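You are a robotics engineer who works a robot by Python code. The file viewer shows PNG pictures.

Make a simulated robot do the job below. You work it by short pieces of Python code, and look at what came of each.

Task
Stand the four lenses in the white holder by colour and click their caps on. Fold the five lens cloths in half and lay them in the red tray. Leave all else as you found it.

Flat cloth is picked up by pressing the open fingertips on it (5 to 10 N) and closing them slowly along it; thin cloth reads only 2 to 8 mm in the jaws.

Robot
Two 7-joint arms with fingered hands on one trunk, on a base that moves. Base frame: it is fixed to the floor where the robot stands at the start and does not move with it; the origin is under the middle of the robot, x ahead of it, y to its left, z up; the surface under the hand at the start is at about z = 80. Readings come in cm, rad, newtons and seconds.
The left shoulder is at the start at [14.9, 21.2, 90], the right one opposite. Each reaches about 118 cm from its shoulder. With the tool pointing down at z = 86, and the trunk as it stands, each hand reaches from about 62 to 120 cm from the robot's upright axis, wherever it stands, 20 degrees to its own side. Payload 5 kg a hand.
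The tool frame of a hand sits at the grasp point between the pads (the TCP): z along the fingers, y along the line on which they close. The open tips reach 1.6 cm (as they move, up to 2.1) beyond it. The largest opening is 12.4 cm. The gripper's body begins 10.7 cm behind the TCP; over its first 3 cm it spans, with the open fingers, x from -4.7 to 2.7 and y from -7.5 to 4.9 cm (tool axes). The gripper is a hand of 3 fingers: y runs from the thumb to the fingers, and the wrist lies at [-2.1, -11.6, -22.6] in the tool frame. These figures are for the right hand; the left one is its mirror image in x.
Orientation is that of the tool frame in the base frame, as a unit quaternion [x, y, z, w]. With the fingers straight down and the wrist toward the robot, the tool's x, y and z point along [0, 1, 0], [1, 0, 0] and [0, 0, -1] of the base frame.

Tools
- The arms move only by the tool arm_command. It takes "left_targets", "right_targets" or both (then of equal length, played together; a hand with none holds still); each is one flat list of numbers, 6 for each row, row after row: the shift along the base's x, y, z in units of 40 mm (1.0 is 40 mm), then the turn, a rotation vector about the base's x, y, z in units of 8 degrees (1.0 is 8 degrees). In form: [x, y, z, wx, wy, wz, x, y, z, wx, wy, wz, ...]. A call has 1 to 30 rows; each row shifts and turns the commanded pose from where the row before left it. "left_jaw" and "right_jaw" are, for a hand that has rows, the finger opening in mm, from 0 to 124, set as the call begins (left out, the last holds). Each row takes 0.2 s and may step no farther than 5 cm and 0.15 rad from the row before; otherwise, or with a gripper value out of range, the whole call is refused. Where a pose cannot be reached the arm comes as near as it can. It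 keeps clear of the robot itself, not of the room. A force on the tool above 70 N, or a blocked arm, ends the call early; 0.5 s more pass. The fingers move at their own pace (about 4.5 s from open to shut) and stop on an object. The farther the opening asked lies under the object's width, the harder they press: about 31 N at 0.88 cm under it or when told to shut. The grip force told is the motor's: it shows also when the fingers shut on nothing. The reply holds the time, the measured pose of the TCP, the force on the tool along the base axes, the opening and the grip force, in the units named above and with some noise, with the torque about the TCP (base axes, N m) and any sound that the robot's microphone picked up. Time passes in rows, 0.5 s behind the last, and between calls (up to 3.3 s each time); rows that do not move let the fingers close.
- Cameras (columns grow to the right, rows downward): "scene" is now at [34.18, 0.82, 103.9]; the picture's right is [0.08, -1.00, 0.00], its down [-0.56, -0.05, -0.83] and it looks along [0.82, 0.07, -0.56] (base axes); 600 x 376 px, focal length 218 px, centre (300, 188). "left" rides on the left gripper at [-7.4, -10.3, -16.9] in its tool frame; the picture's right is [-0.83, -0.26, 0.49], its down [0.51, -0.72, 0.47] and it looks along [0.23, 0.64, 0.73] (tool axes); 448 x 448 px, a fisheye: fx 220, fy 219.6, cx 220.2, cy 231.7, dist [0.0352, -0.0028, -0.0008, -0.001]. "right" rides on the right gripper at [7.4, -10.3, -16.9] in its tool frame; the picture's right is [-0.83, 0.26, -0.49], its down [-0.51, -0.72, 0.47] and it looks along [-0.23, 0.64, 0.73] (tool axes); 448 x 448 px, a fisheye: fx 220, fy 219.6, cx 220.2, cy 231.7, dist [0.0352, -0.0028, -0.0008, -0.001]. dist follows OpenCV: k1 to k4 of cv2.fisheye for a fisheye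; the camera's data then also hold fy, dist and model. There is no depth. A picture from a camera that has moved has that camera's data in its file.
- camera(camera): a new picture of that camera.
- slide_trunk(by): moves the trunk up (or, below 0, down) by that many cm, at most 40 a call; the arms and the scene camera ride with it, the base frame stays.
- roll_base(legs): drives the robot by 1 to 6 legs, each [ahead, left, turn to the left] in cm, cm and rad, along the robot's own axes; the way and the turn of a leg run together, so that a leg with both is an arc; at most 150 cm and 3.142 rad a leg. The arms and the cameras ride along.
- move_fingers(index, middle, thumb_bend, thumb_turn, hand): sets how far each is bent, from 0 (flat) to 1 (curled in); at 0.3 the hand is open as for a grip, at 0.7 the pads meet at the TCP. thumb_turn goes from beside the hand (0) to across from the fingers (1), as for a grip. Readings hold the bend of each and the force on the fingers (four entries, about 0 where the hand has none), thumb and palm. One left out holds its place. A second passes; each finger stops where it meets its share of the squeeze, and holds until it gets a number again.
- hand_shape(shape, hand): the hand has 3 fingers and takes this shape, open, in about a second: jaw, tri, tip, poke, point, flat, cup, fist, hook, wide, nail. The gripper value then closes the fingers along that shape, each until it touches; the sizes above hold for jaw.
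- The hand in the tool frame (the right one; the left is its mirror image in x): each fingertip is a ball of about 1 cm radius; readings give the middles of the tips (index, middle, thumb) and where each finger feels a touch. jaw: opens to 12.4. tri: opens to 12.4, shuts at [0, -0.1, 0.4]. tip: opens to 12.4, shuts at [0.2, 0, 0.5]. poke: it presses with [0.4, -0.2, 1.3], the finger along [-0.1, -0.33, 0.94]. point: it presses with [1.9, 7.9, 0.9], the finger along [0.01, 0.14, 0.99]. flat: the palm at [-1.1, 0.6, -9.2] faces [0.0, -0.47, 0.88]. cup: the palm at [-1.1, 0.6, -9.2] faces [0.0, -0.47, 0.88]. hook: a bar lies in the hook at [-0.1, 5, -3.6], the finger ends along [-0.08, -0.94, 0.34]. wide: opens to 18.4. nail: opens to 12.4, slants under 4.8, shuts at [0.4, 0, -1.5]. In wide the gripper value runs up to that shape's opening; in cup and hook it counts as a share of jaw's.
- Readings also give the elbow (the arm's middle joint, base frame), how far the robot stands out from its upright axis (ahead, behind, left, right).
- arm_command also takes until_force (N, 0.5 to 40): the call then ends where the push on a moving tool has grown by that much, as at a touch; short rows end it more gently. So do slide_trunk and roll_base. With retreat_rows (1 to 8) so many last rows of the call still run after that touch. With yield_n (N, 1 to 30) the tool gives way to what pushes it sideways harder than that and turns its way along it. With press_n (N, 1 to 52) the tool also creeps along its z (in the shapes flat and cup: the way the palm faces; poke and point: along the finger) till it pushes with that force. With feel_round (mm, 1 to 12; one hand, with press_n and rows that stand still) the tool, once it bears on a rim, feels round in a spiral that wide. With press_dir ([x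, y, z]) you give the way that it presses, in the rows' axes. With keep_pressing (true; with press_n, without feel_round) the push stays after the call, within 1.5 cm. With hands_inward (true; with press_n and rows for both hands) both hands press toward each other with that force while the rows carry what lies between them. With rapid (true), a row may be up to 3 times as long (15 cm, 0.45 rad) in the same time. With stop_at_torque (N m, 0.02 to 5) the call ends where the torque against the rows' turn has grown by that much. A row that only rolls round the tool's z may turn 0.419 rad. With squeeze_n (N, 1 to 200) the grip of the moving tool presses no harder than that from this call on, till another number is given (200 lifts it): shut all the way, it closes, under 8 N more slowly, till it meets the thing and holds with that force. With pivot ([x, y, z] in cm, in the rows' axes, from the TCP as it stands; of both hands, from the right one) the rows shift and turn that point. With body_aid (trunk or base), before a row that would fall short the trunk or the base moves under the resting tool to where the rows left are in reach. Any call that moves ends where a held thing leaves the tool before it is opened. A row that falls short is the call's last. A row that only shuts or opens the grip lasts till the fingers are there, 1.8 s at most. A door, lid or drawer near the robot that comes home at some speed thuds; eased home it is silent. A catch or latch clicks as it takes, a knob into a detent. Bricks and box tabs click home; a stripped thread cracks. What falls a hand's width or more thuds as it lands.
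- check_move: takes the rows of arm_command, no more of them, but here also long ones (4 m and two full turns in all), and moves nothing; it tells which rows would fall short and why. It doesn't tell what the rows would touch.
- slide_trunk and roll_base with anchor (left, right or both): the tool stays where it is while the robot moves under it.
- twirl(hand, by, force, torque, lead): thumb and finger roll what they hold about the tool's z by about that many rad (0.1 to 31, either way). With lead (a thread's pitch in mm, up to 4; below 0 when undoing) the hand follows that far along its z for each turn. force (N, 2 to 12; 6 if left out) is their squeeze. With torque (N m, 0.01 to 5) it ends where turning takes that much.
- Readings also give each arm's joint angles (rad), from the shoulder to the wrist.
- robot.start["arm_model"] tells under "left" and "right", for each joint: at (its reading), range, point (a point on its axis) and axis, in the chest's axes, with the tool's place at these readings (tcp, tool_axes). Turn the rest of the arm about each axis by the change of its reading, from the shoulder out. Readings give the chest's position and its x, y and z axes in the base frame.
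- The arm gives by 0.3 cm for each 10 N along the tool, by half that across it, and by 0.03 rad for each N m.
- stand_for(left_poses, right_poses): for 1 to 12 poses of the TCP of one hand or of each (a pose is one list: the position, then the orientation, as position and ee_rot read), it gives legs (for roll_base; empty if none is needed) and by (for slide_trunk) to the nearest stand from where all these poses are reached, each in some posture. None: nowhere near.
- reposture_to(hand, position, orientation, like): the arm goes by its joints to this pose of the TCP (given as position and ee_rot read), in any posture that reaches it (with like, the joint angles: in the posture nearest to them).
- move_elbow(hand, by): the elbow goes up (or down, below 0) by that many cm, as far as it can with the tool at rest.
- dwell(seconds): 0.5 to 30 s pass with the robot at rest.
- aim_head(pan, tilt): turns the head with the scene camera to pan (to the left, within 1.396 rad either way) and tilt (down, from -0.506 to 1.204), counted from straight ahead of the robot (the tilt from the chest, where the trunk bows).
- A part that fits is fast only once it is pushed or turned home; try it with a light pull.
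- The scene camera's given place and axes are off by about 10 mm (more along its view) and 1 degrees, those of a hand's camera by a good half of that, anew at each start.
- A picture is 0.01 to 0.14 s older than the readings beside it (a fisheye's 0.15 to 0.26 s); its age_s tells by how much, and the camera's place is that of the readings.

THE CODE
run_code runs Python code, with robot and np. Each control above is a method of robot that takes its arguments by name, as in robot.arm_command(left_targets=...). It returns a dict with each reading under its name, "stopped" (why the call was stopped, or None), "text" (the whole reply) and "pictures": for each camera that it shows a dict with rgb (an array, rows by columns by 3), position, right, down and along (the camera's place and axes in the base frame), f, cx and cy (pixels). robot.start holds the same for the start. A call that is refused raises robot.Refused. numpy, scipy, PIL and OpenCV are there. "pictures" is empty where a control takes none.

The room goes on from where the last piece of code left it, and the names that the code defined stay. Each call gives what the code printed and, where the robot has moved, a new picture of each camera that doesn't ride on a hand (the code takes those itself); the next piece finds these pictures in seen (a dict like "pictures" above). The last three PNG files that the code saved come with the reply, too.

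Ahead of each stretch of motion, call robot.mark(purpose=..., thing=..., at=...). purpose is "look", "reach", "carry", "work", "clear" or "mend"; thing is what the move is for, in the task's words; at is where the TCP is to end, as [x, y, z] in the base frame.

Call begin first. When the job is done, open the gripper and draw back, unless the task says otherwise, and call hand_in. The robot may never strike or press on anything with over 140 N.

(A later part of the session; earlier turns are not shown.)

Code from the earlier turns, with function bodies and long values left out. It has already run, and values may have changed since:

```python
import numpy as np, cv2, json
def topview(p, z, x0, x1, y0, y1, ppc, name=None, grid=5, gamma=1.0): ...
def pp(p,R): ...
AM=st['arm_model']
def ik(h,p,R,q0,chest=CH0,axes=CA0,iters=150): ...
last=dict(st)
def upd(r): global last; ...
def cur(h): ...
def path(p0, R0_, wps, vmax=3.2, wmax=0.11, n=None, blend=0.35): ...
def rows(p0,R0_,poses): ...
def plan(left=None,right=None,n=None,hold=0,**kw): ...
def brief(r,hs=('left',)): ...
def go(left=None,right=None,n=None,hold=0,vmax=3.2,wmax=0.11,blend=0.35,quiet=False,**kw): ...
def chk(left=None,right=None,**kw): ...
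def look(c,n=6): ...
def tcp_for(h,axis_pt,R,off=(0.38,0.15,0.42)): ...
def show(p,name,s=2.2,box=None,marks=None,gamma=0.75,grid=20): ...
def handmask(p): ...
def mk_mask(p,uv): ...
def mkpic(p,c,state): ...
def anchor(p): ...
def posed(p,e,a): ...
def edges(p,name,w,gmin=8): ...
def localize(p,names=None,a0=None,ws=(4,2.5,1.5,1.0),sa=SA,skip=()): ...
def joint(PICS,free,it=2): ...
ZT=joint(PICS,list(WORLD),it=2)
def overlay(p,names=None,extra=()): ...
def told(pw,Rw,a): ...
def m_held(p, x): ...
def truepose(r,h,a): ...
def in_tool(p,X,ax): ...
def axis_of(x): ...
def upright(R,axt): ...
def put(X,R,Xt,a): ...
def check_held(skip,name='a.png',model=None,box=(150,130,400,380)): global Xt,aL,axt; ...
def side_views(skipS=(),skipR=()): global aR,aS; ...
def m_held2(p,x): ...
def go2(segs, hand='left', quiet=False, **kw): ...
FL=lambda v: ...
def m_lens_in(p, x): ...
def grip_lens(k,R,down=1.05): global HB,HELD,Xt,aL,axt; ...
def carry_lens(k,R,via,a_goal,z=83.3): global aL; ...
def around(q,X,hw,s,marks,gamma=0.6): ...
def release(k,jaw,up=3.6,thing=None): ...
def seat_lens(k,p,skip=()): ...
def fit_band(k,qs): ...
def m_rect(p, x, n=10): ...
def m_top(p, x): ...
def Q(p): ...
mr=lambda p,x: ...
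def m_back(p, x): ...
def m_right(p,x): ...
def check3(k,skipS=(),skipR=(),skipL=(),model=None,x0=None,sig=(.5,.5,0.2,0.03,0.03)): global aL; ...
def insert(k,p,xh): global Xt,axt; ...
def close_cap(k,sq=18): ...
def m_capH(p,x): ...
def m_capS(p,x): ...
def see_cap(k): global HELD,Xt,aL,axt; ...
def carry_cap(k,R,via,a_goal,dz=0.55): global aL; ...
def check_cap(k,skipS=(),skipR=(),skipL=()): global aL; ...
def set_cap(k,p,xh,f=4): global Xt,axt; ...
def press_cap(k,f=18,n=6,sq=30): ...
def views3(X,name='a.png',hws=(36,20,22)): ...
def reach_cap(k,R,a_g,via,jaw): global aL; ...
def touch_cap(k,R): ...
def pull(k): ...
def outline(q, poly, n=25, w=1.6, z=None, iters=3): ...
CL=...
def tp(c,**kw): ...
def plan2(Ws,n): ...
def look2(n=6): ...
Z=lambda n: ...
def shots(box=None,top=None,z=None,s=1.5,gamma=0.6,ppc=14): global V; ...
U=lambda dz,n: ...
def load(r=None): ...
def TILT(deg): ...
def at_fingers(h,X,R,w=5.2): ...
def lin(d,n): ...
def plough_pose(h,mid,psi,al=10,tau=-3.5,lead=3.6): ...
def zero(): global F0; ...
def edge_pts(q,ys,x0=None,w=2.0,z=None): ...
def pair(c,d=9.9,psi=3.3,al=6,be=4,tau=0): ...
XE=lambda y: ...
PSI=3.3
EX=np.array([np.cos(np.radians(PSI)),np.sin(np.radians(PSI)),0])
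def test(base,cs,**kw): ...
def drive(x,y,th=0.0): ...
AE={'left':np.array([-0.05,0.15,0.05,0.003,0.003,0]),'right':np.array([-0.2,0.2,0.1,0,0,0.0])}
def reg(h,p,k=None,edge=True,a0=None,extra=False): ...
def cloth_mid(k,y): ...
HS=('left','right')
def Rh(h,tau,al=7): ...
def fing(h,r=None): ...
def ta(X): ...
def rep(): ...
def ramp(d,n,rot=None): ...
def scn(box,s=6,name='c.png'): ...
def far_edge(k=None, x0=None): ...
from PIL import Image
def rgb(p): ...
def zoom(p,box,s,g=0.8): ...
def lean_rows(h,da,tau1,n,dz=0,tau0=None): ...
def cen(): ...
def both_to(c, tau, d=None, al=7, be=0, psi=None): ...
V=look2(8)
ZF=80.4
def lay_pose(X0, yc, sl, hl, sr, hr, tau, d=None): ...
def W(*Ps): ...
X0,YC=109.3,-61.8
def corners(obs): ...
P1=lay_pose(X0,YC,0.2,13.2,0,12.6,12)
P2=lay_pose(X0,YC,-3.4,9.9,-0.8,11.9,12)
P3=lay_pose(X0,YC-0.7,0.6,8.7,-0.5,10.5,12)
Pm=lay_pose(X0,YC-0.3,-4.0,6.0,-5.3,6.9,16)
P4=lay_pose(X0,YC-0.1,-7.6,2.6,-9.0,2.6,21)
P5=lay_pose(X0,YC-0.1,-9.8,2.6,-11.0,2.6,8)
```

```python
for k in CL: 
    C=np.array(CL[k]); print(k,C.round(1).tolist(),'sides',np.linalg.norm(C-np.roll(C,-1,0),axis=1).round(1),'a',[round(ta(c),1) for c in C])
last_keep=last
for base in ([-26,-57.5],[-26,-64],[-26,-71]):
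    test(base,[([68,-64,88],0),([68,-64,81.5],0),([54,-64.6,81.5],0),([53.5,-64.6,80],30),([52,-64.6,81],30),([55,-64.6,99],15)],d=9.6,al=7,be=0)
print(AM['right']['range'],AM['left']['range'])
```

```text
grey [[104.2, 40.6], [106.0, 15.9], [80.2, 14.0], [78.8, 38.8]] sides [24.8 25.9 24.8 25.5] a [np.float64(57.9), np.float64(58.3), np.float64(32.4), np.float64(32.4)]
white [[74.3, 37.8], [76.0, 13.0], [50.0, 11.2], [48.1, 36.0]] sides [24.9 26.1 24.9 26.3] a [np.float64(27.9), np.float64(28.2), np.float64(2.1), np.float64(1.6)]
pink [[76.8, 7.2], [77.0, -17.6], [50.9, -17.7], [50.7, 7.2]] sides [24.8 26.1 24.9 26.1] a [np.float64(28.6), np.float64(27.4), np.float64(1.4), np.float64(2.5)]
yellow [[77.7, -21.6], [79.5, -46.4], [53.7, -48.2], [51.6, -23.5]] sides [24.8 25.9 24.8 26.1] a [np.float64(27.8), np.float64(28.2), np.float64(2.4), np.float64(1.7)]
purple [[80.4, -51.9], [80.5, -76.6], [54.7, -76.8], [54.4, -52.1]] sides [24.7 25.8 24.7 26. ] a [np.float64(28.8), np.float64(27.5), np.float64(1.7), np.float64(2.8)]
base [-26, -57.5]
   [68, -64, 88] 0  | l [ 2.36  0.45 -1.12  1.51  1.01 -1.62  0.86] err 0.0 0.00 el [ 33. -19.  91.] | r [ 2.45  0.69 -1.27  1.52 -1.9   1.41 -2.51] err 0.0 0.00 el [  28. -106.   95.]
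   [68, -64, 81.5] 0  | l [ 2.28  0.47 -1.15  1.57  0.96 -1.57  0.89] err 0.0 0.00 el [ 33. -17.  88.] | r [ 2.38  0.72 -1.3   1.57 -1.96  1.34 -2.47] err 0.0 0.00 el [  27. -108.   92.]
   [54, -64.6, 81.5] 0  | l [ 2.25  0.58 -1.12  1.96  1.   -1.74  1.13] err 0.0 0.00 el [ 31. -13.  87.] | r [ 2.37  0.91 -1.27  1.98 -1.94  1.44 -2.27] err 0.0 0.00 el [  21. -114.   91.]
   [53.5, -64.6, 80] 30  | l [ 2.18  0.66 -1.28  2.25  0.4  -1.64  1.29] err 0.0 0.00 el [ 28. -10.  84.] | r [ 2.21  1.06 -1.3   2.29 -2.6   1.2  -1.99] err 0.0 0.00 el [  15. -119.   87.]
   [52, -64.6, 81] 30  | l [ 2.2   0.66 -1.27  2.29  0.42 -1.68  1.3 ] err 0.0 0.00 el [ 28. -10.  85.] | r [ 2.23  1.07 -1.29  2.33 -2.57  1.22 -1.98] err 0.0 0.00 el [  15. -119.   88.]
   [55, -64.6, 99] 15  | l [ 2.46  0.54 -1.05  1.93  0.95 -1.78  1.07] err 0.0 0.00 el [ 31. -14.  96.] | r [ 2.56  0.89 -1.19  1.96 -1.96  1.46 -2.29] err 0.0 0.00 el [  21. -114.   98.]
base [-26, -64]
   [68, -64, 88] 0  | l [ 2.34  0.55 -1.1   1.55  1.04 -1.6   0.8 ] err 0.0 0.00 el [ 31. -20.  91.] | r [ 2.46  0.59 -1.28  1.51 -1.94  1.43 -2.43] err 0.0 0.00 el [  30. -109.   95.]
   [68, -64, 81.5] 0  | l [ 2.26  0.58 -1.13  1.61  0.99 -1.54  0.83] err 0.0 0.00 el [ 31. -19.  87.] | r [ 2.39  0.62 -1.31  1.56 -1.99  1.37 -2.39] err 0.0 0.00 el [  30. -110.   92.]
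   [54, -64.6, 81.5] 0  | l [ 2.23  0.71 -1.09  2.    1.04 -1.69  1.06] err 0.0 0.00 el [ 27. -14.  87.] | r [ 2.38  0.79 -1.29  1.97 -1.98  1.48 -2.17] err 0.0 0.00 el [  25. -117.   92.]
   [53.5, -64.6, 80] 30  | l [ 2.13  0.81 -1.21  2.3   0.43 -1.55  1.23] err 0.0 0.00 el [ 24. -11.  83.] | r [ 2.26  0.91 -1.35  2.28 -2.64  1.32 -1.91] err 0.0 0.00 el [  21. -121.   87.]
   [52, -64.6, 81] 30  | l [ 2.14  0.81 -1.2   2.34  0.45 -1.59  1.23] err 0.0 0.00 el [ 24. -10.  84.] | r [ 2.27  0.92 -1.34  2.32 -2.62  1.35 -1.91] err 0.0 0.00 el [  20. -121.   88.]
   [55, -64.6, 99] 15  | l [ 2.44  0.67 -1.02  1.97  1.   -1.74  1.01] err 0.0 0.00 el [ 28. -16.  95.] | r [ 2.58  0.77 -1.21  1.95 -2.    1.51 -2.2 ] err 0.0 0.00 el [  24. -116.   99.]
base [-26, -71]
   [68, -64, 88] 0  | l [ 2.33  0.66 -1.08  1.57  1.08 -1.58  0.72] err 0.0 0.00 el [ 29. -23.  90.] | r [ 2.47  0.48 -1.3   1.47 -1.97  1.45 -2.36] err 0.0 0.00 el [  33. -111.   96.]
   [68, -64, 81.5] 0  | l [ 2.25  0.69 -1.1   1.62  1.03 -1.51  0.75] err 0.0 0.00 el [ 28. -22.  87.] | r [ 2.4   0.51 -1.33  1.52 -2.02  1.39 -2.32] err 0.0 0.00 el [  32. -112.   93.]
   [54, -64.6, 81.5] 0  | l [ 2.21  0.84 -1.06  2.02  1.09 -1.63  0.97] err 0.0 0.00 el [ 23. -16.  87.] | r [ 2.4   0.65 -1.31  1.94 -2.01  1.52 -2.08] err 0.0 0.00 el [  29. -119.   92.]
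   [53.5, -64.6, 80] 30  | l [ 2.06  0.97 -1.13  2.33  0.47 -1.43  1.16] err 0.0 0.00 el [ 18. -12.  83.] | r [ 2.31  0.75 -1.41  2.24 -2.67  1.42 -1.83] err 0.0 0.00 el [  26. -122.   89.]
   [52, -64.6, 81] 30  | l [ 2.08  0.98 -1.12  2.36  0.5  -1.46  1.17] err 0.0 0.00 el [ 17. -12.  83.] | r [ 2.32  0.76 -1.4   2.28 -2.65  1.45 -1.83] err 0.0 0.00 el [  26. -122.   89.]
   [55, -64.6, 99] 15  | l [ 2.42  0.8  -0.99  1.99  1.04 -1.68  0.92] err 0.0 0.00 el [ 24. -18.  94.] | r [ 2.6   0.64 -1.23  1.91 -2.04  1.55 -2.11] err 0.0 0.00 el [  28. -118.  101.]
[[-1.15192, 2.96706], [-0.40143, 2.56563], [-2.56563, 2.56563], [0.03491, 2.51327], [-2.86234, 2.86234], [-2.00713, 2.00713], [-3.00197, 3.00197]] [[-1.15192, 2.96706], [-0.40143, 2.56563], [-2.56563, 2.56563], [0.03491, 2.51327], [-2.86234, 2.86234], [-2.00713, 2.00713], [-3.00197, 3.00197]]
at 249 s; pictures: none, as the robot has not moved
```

```python
robot.mark(purpose='clear',thing='white lens cloth',at=[87,-64.4,88.5])
Pu=pair([96,-62.8,87],d=9.5,psi=PSI,al=7,be=0,tau=5); Pv=pair([87,-64.4,88.5],d=9.6,psi=1.0,al=7,be=0,tau=0)
r=go(**W(Pu,Pv),left_jaw=44,right_jaw=44,vmax=3)
shots(top=(88,116,-80,-42),z=ZF+0.4,ppc=16); scn((280,95,400,150),10)
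```

```text
t 251.1 stopped: None
  left [86.78, -54.77, 88.5] F [-0.1, 0.5, -0.8] T [-0.09, -0.05, -0.02] w 4.26 g 0.0 [0.1, 0.0, 0.0, 0.0, 0.0, 0.1] tips [[-0.79, 3.29, 0.5], [1.62, 3.17, 0.52], [0.0, -3.24, 0.42]] q [2.367, 0.452, -1.122, 1.499, 1.026, -1.597, 0.822] el [52.3, -18.8, 91.8]
  right [87.09, -74.01, 88.48] F [-0.4, 0.4, -0.3] T [-0.04, -0.09, -0.02] w 4.34 g 0.0 [0.1, 0.0, 0.0, 0.1, 0.0, 0.0] tips [[0.82, 3.12, 0.48], [-1.5, 3.15, 0.48], [-0.06, -3.31, 0.24]] q [2.461, 0.682, -1.269, 1.524, -1.92, 1.435, -2.468] el [46.4, -106.61, 95.01]
  >> left joints allow a turn about the tool's z of: [2.094, -2.094]
  >> right joints allow a turn about the tool's z of: [2.269, -0.349]
at 251 s; pictures: scene, a.png, b.png, c.png
```

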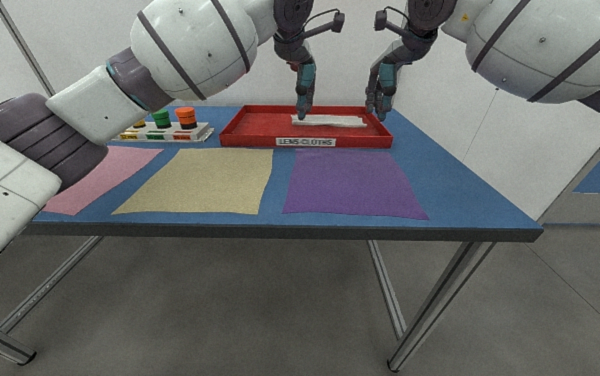

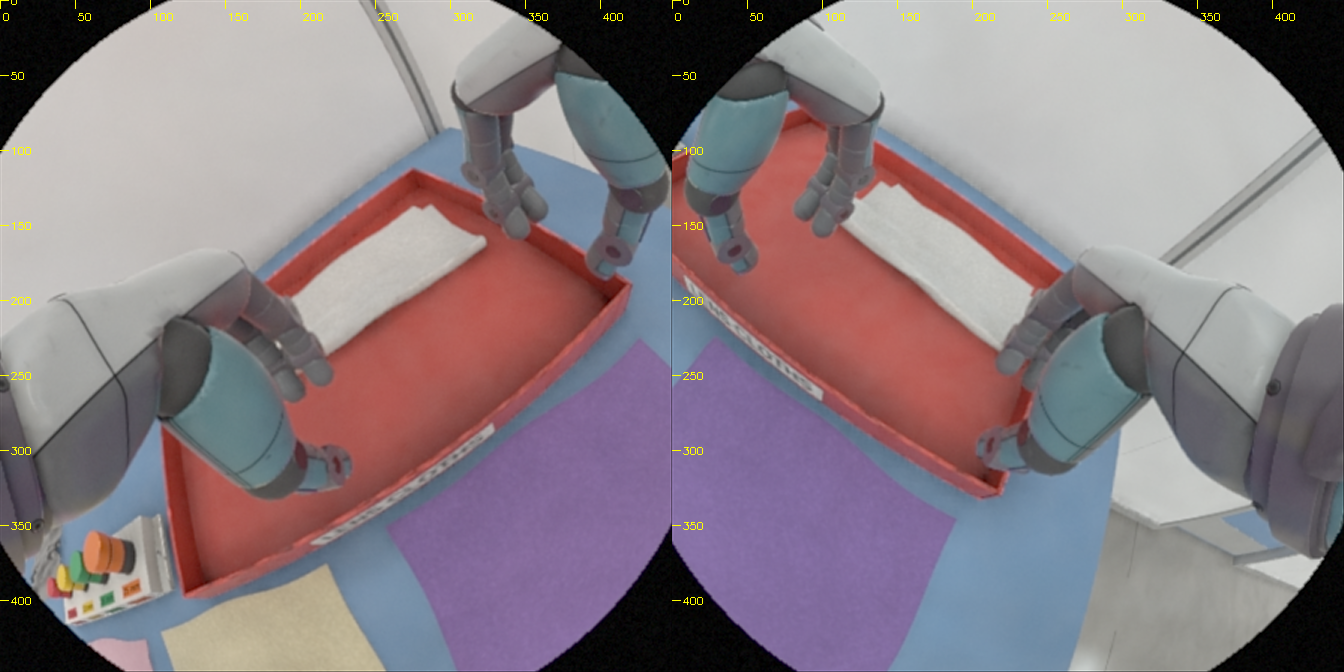

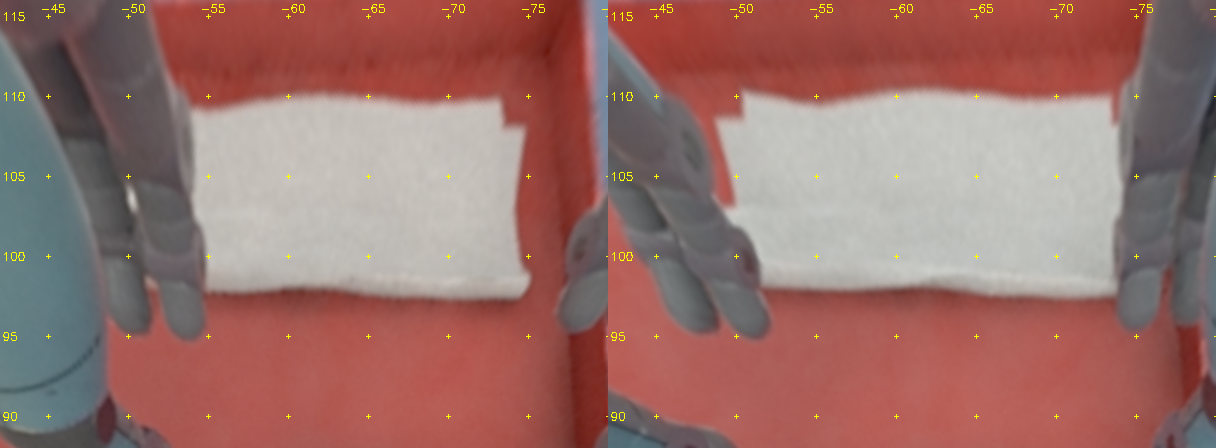

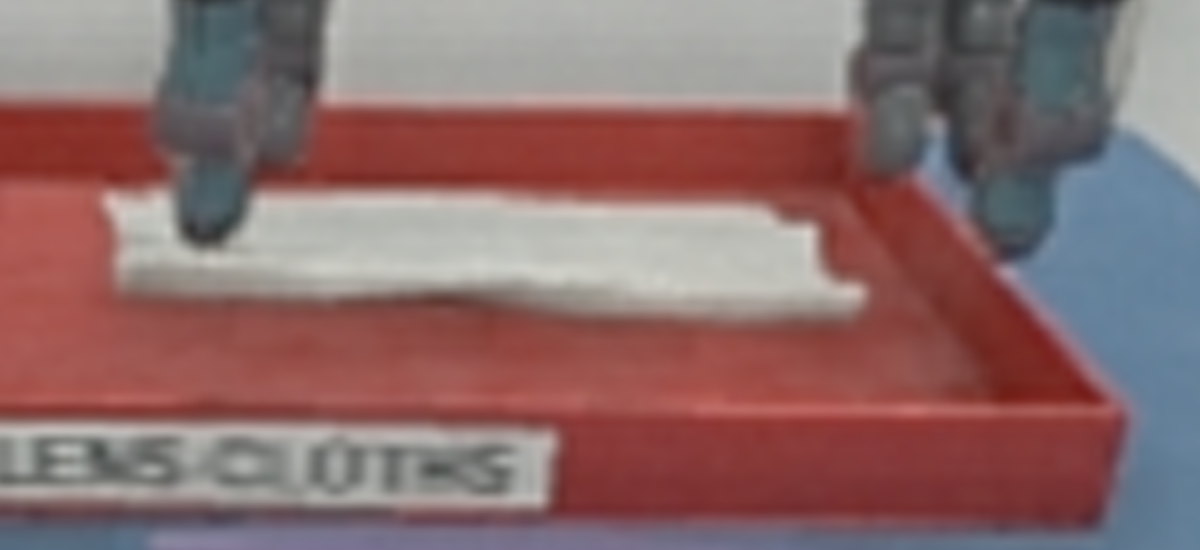

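```python
robot.mark(purpose='reach',thing='purple lens cloth',at=[68,-64.4,81.5])
r=drive(-26,-57.5)
shots()
AE0={h:AE[h].copy() for h in HS}
A={h:reg(h,V[h],'purple') for h in HS}
print(AE0)
ims=[topview(Q(V[h]),ZT+0.1,48,86,-83,-47,16,gamma=0.7) for h in HS]
Image.fromarray(np.hstack(ims)).save('b.png')
```

```text
t 253.3 stopped: None
  left [67.99, -54.89, 88.44] F [0.1, 0.4, -0.7] T [-0.08, -0.05, -0.02] w 4.26 g 0.0 [0.0, 0.0, 0.1, 0.1, 0.0, 0.0] tips [[-0.79, 3.29, 0.5], [1.62, 3.17, 0.52], [0.0, -3.24, 0.42]] q [2.367, 0.45, -1.122, 1.496, 1.026, -1.599, 0.82] el [33.49, -18.9, 91.81]
  right [68.28, -74.12, 88.42] F [-0.4, 0.4, -0.4] T [-0.03, -0.09, -0.04] w 4.34 g 0.1 [0.1, 0.1, 0.1, 0.1, 0.1, 0.0] tips [[0.82, 3.12, 0.48], [-1.5, 3.15, 0.48], [-0.06, -3.31, 0.24]] q [2.461, 0.681, -1.269, 1.522, -1.918, 1.435, -2.47] el [27.4, -106.49, 95.0]
[-25.83, -57.52, -0.005] [103.0, 30.0, 49.0, 58.0]
left a [0.01 1.51 0.31] n 97 med 0.145
right a [-0.4   0.64  1.04] n 120 med 0.125
{'left': array([0.284, 0.029, 0.144, 0.003, 0.003, 0.   ]), 'right': array([ 0.248, -0.448,  0.468,  0.   ,  0.   ,  0.   ])}
at 253 s; pictures: scene, a.png, b.png
```

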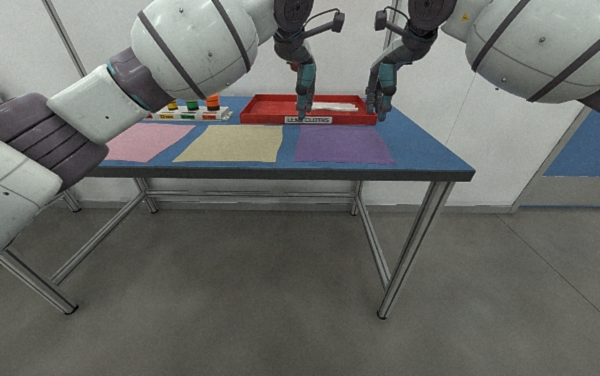

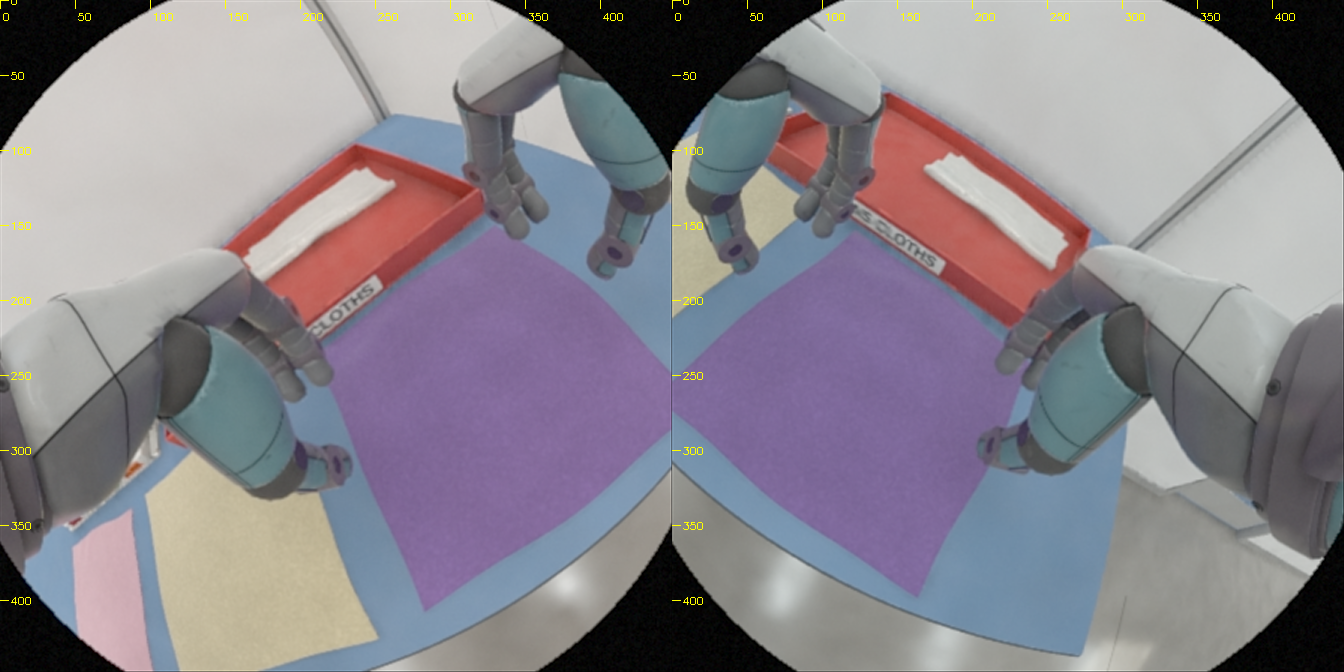

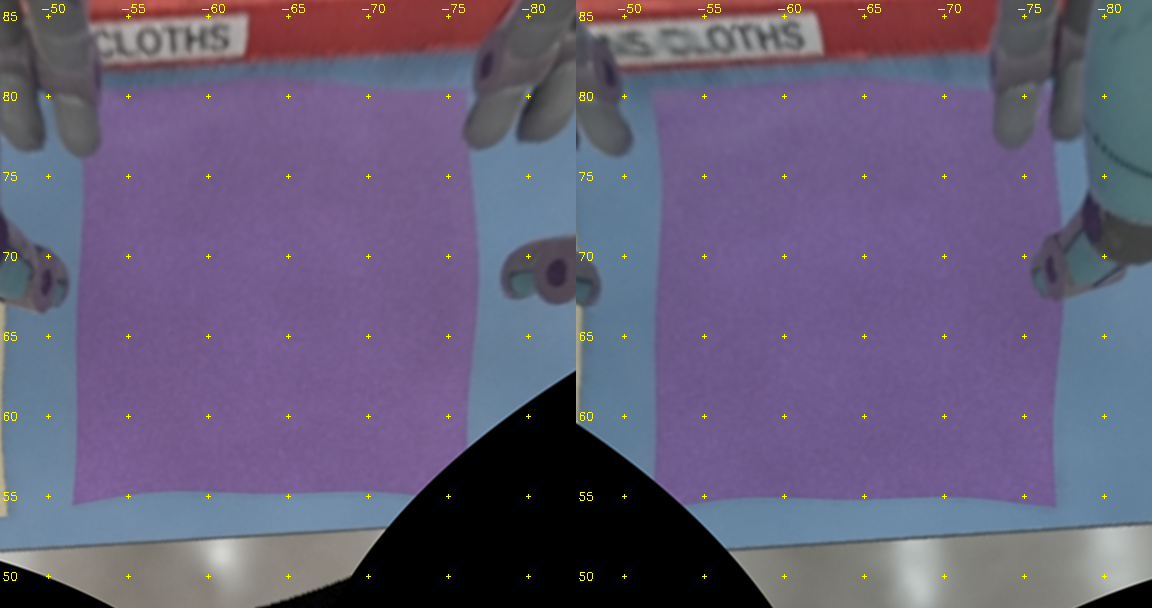

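```python
AE['left'][:3]=[0.0,1.4,0.15]; AE['right'][:3]=[-0.15,0.75,0.5]
zero()
def down_pose(h,X,tau=-0.4,lift=0.35): 
    R=Rh(h,tau); return at_fingers(h,[X[0],X[1],ZT+1.15+lift],R,4.35),R
T={'left':down_pose('left',(71.45,-54.8)),'right':down_pose('right',(71.35,-74.0))}
r=go(left=[T['left']],right=[T['right']],vmax=2.2,quiet=True)
zero()
r=upd(robot.arm_command(left_targets=Z(4),right_targets=Z(4),press_n=6,press_dir=[0,0,-1])); brief(r,HS); rep(); load()
shots(top=(48,86,-83,-47),ppc=16)
```

```text
t 256.1 stopped: None
  left [68.15, -56.32, 81.45] F [0.7, 0.1, 7.4] T [-0.03, 0.03, -0.01] w 4.52 g 0.1 [0.0, 0.1, 0.0, 0.1, 1.4, 0.0] tips [[-0.81, 3.14, 0.41], [1.58, 3.16, 0.5], [0.02, -3.29, 0.24]] q [2.286, 0.445, -1.162, 1.529, 0.956, -1.555, 0.901] el [33.6, -19.11, 88.1]
  right [68.23, -74.91, 81.21] F [0.9, 0.0, 4.5] T [-0.02, -0.12, -0.03] w 4.42 g 0.0 [0.0, 0.0, 0.0, 0.0, 0.0, 0.0] tips [[0.82, 3.12, 0.48], [-1.5, 3.15, 0.48], [0.03, -3.15, 0.27]] q [2.365, 0.726, -1.286, 1.574, -1.958, 1.34, -2.485] el [26.39, -108.21, 91.2]
  >> left joints allow a turn about the tool's z of: [2.269, -2.094]
  >> right joints allow a turn about the tool's z of: [2.618, -0.349]
   left edge dist/height  index 19.42 1.14  middle 19.73 1.04  thumb 13.14 1.32 y [-55.9 -53.5 -54.7]
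   right edge dist/height  index 18.23 1.18  middle 18.53 1.18  thumb 12.09 1.39 y [-72.8 -75.1 -74.7]
   left F [ 0.9 -0.2  7.9] centre of pressure x,y -1.7 0.4
   right F [ 1.5 -0.1  4.3] centre of pressure x,y 0.2 0.0
at 256 s; pictures: scene, a.png, b.png
```

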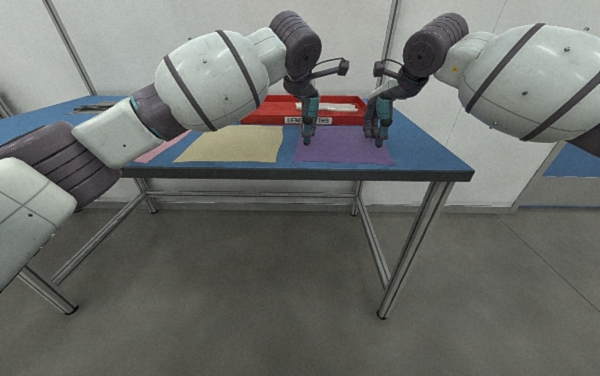

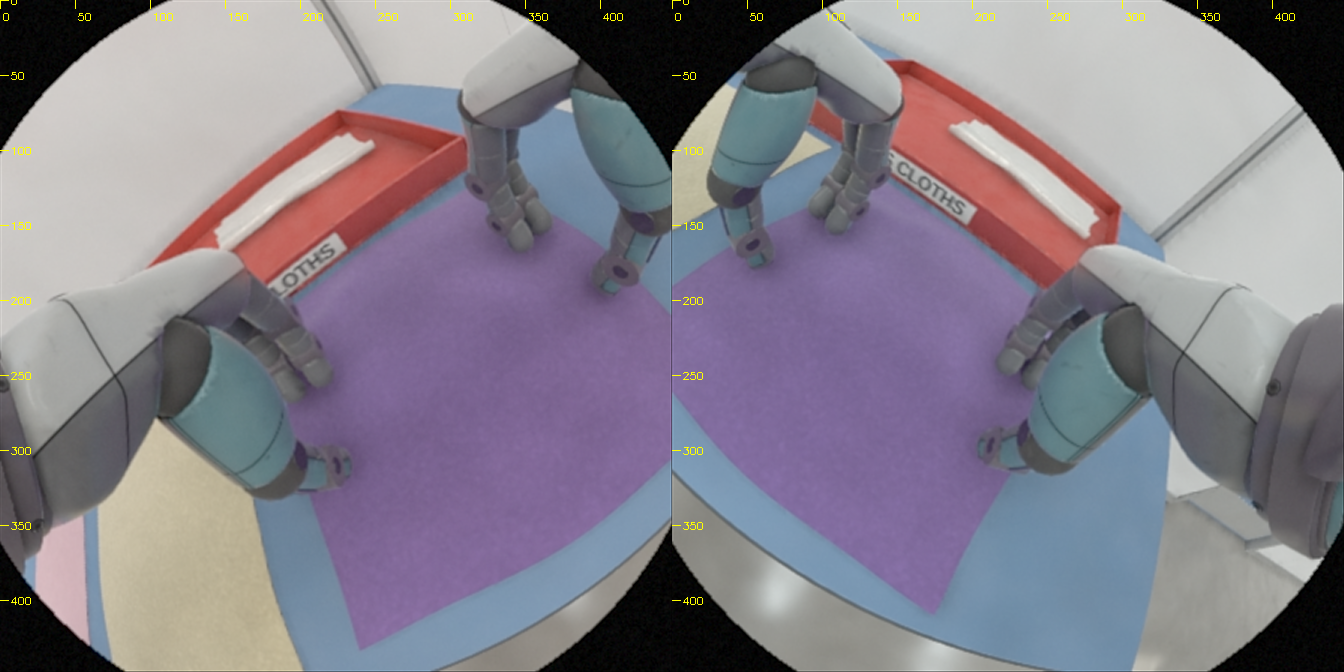

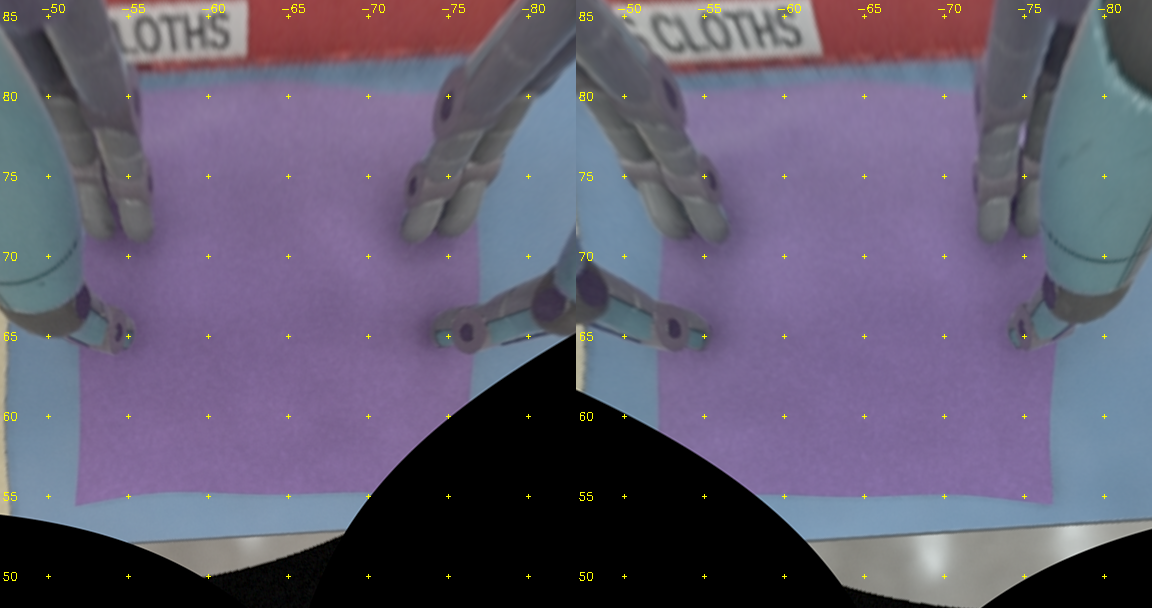

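```python
robot.mark(purpose='work',thing='purple lens cloth',at=[54,-65,81.3])
r=upd(robot.arm_command(left_targets=ramp(-7.5*EX,15),right_targets=ramp(-6.7*EX,15),press_n=5.5,press_dir=[0,0,-1])); brief(r,HS); rep(); load()
shots(top=(44,82,-83,-47),ppc=16); scn((270,110,430,210),7)
```

```text
t 259.6 stopped: None
  left [60.81, -56.72, 81.47] F [4.1, 0.0, 6.5] T [0.0, -0.25, -0.05] w 3.77 g 0.9 [0.1, 0.1, 0.0, 0.0, 0.0, 0.0] tips [[-0.76, 2.76, 0.49], [1.58, 3.3, 0.5], [0.0, -2.62, 0.36]] q [2.255, 0.504, -1.134, 1.756, 0.953, -1.656, 1.023] el [32.41, -16.5, 87.0]
  right [61.61, -75.32, 81.23] F [2.3, -0.3, 6.5] T [0.03, -0.18, -0.05] w 3.8 g 0.8 [0.0, 0.1, 0.0, 0.1, 0.5, 0.0] tips [[0.78, 2.97, 0.57], [-1.62, 2.85, 0.47], [0.04, -2.97, 0.33]] q [2.353, 0.827, -1.267, 1.784, -1.962, 1.388, -2.384] el [23.19, -111.88, 90.79]
  >> left joints allow a turn about the tool's z of: [3.491, -2.443]
  >> right joints allow a turn about the tool's z of: [5.585, -0.349]
   left edge dist/height  index 11.70 1.10  middle 12.52 1.09  thumb 6.46 1.19 y [-56.3 -54.  -55.2]
   right edge dist/height  index 11.46 1.13  middle 11.61 1.23  thumb 5.64 1.33 y [-73.3 -75.7 -75. ]
   left F [ 4.3 -0.3  7. ] centre of pressure x,y 1.4 0.9
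   right F [ 2.9 -0.4  6.3] centre of pressure x,y 0.8 0.9
at 260 s; pictures: scene, a.png, b.png, c.png
```

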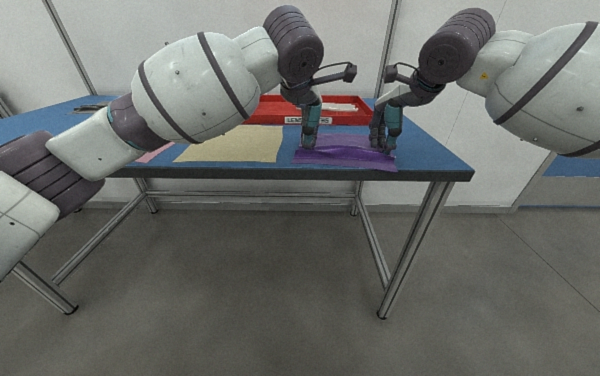

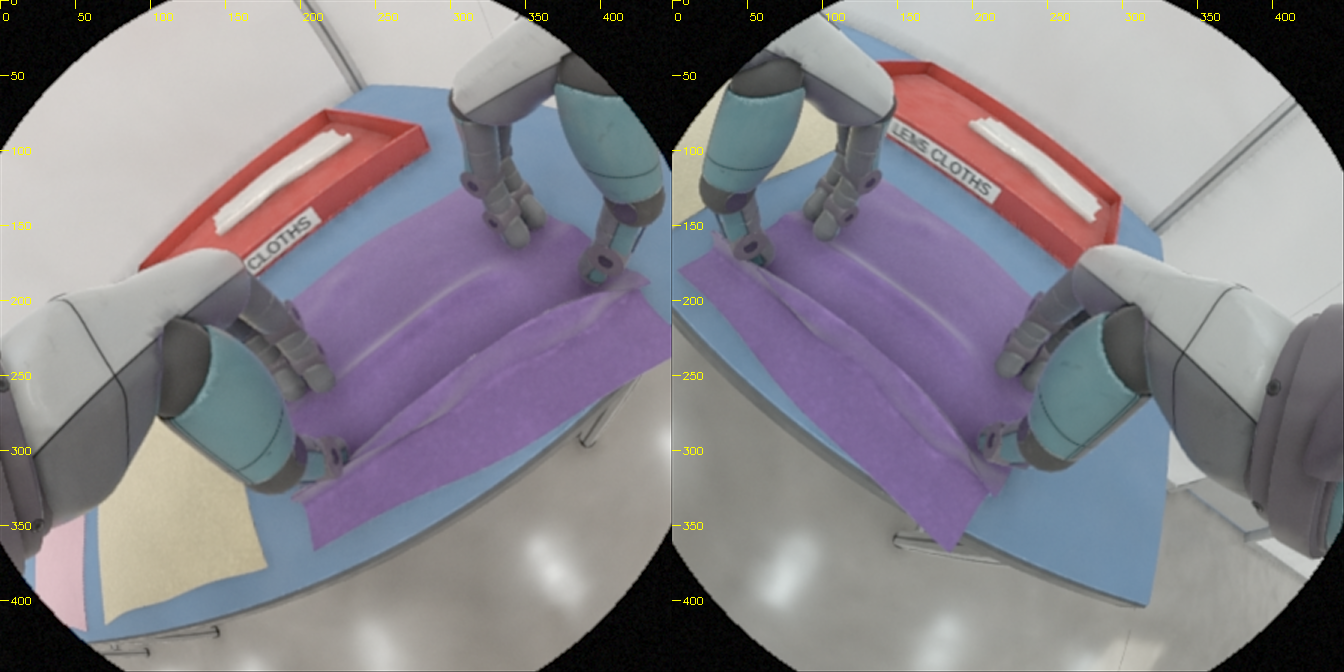

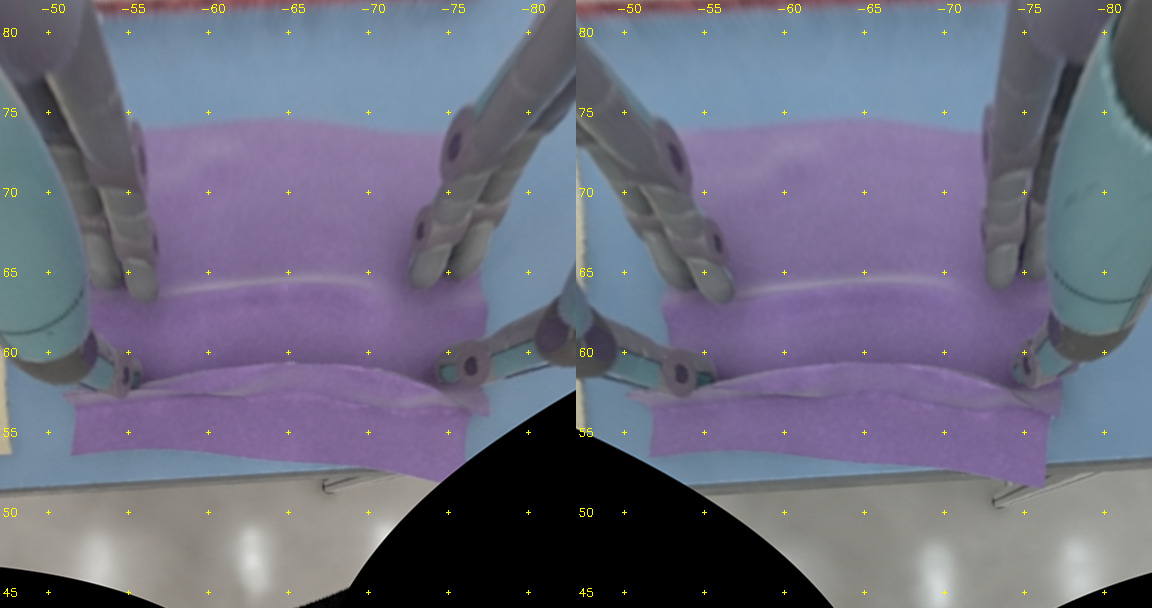

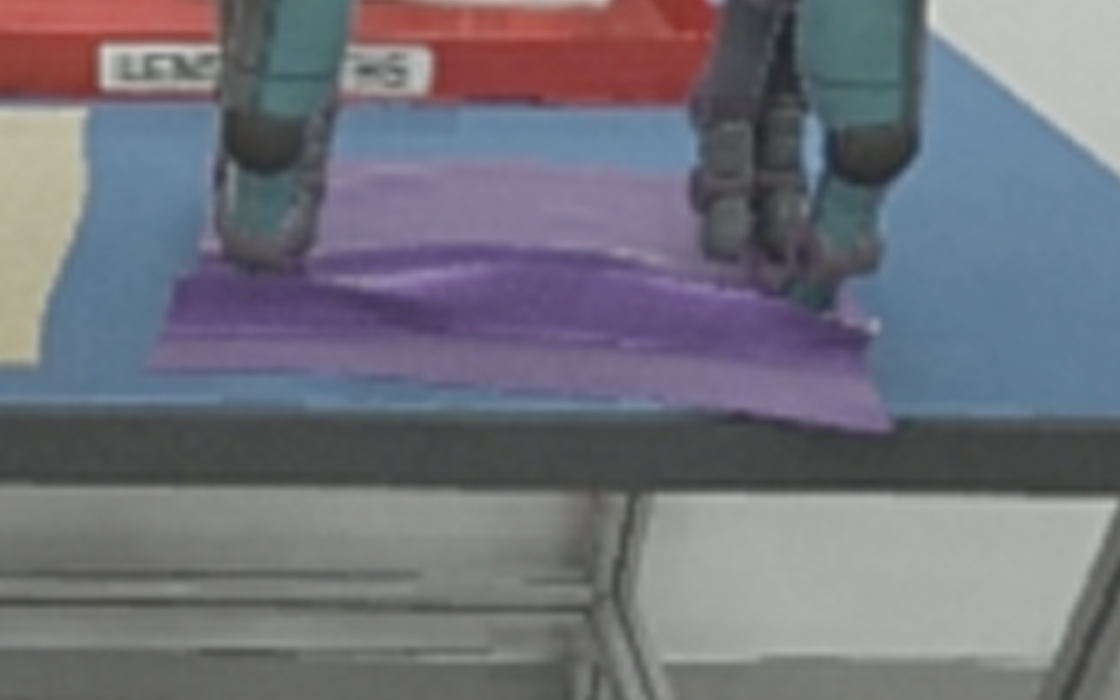

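```python
dl=ta(fing('left')[0])-4.5; dr=ta(fing('right')[0])-4.7
r=upd(robot.arm_command(left_targets=ramp(-dl*EX,16),right_targets=ramp(-dr*EX,16),press_n=5,press_dir=[0,0,-1])); brief(r,HS); rep(); load()
shots(top=(44,82,-83,-47),ppc=16); scn((270,120,450,240),7)
```

```text
t 263.4 stopped: None
  left [53.23, -57.19, 81.49] F [3.2, 0.7, 3.9] T [-0.02, -0.23, -0.06] w 4.5 g 0.1 [0.0, 0.0, 0.0, 0.0, 0.1, 0.0] tips [[-0.76, 3.23, 0.53], [1.63, 3.34, 0.49], [0.01, -3.25, 0.35]] q [2.231, 0.538, -1.103, 1.955, 0.97, -1.765, 1.145] el [31.61, -14.99, 86.1]
  right [54.81, -75.83, 81.25] F [0.6, -1.0, 4.9] T [-0.04, -0.3, -0.14] w 4.45 g 0.1 [0.0, 0.1, 0.0, 0.0, 0.0, 0.0] tips [[0.82, 3.32, 0.52], [-1.55, 3.33, 0.43], [-0.01, -3.28, 0.4]] q [2.34, 0.92, -1.241, 1.972, -1.948, 1.435, -2.293] el [20.0, -115.0, 90.59]
  >> left joints allow a turn about the tool's z of: [3.84, -2.094]
  >> right joints allow a turn about the tool's z of: [5.585, -0.524]
   left edge dist/height  index 4.58 1.08  middle 4.97 1.12  thumb -1.76 1.22 y [-56.8 -54.4 -55.6]
   right edge dist/height  index 4.98 1.20  middle 5.26 1.28  thumb -1.48 1.29 y [-73.7 -76.  -75.7]
   left F [3.4 0.4 4.4] centre of pressure x,y 2.1 0.8
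   right F [ 1.2 -1.1  4.7] centre of pressure x,y 4.1 -0.1
at 263 s; pictures: scene, a.png, b.png, c.png
```

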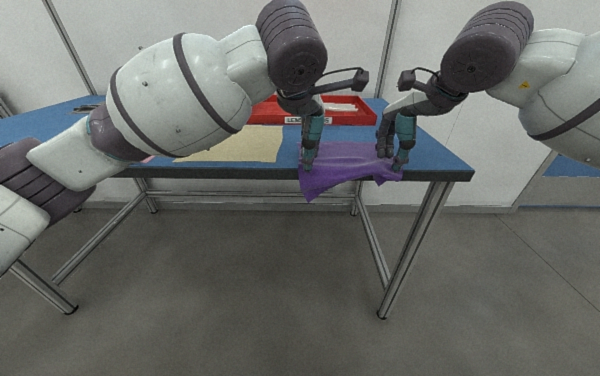

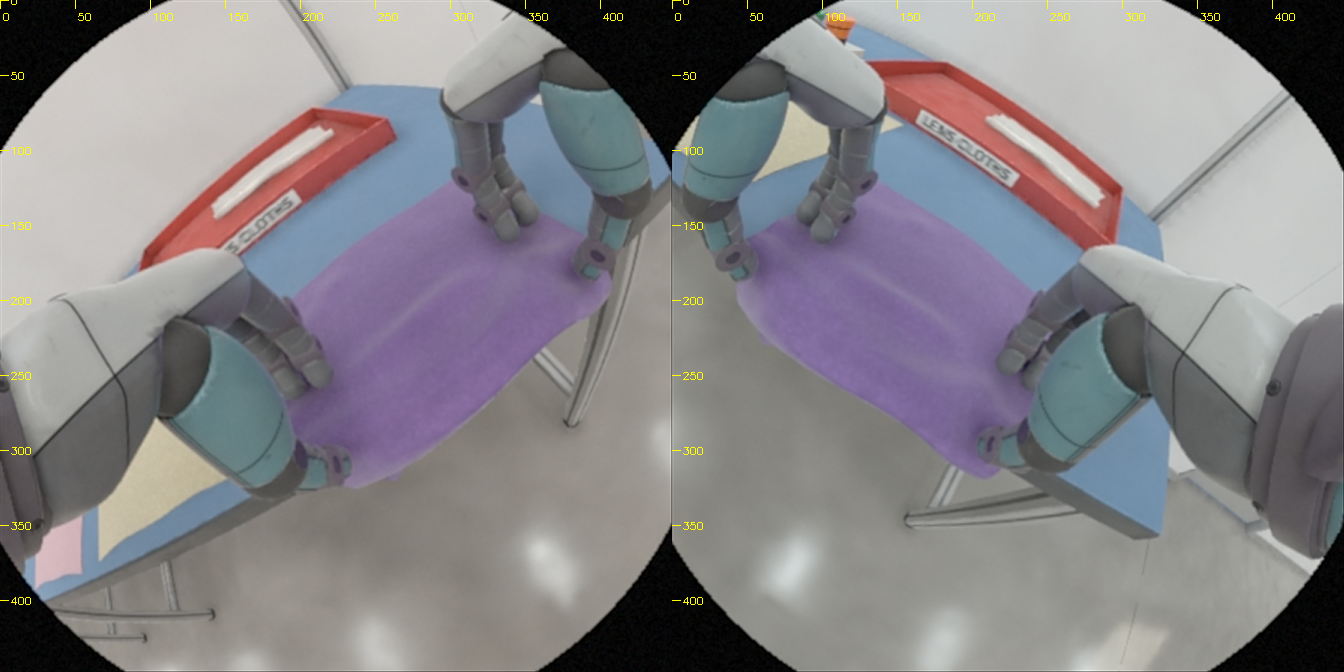

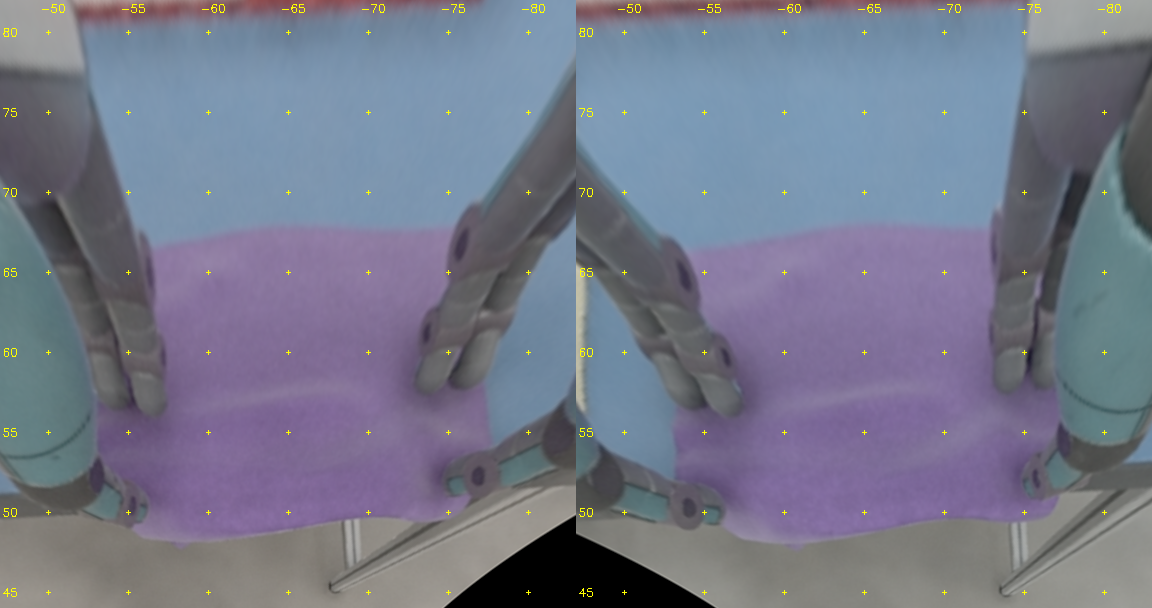

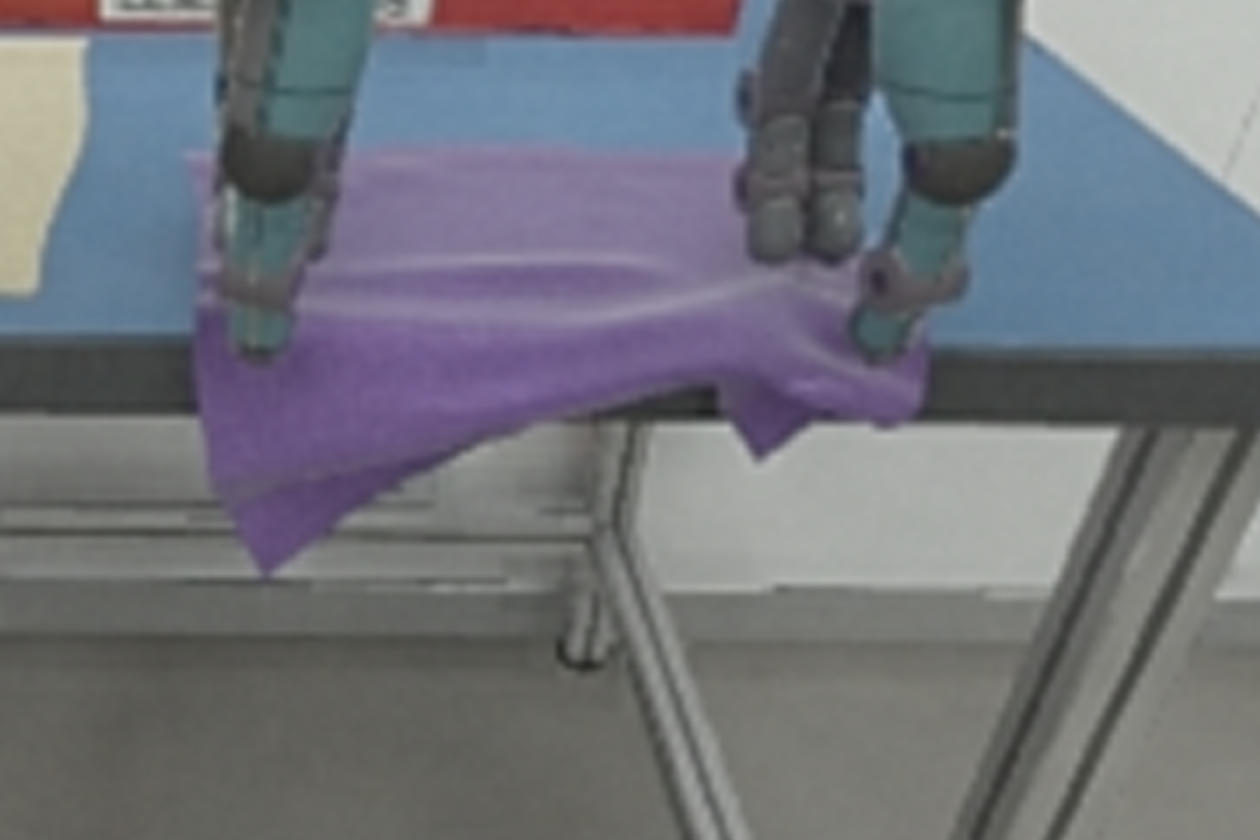

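```python
S=look('scene',16); V=look2(12)
def zoomc(p,box,s,lo=2,hi=99):
    a=np.asarray(p['rgb']).astype(float)[box[1]:box[3],box[0]:box[2]]
    l,h_=np.percentile(a,lo),np.percentile(a,hi); a=(np.clip((a-l)/(h_-l),0,1)*255).astype(np.uint8)
    return Image.fromarray(a).resize((a.shape[1]*s,a.shape[0]*s),Image.BICUBIC)
zoomc(S,(290,135,415,210),11).save('c.png')
zoomc(V['left'],(200,110,440,340),5).save('a.png'); zoomc(V['right'],(20,110,260,340),5).save('b.png')
```

```text
at 263 s; pictures: c.png, a.png, b.png
```

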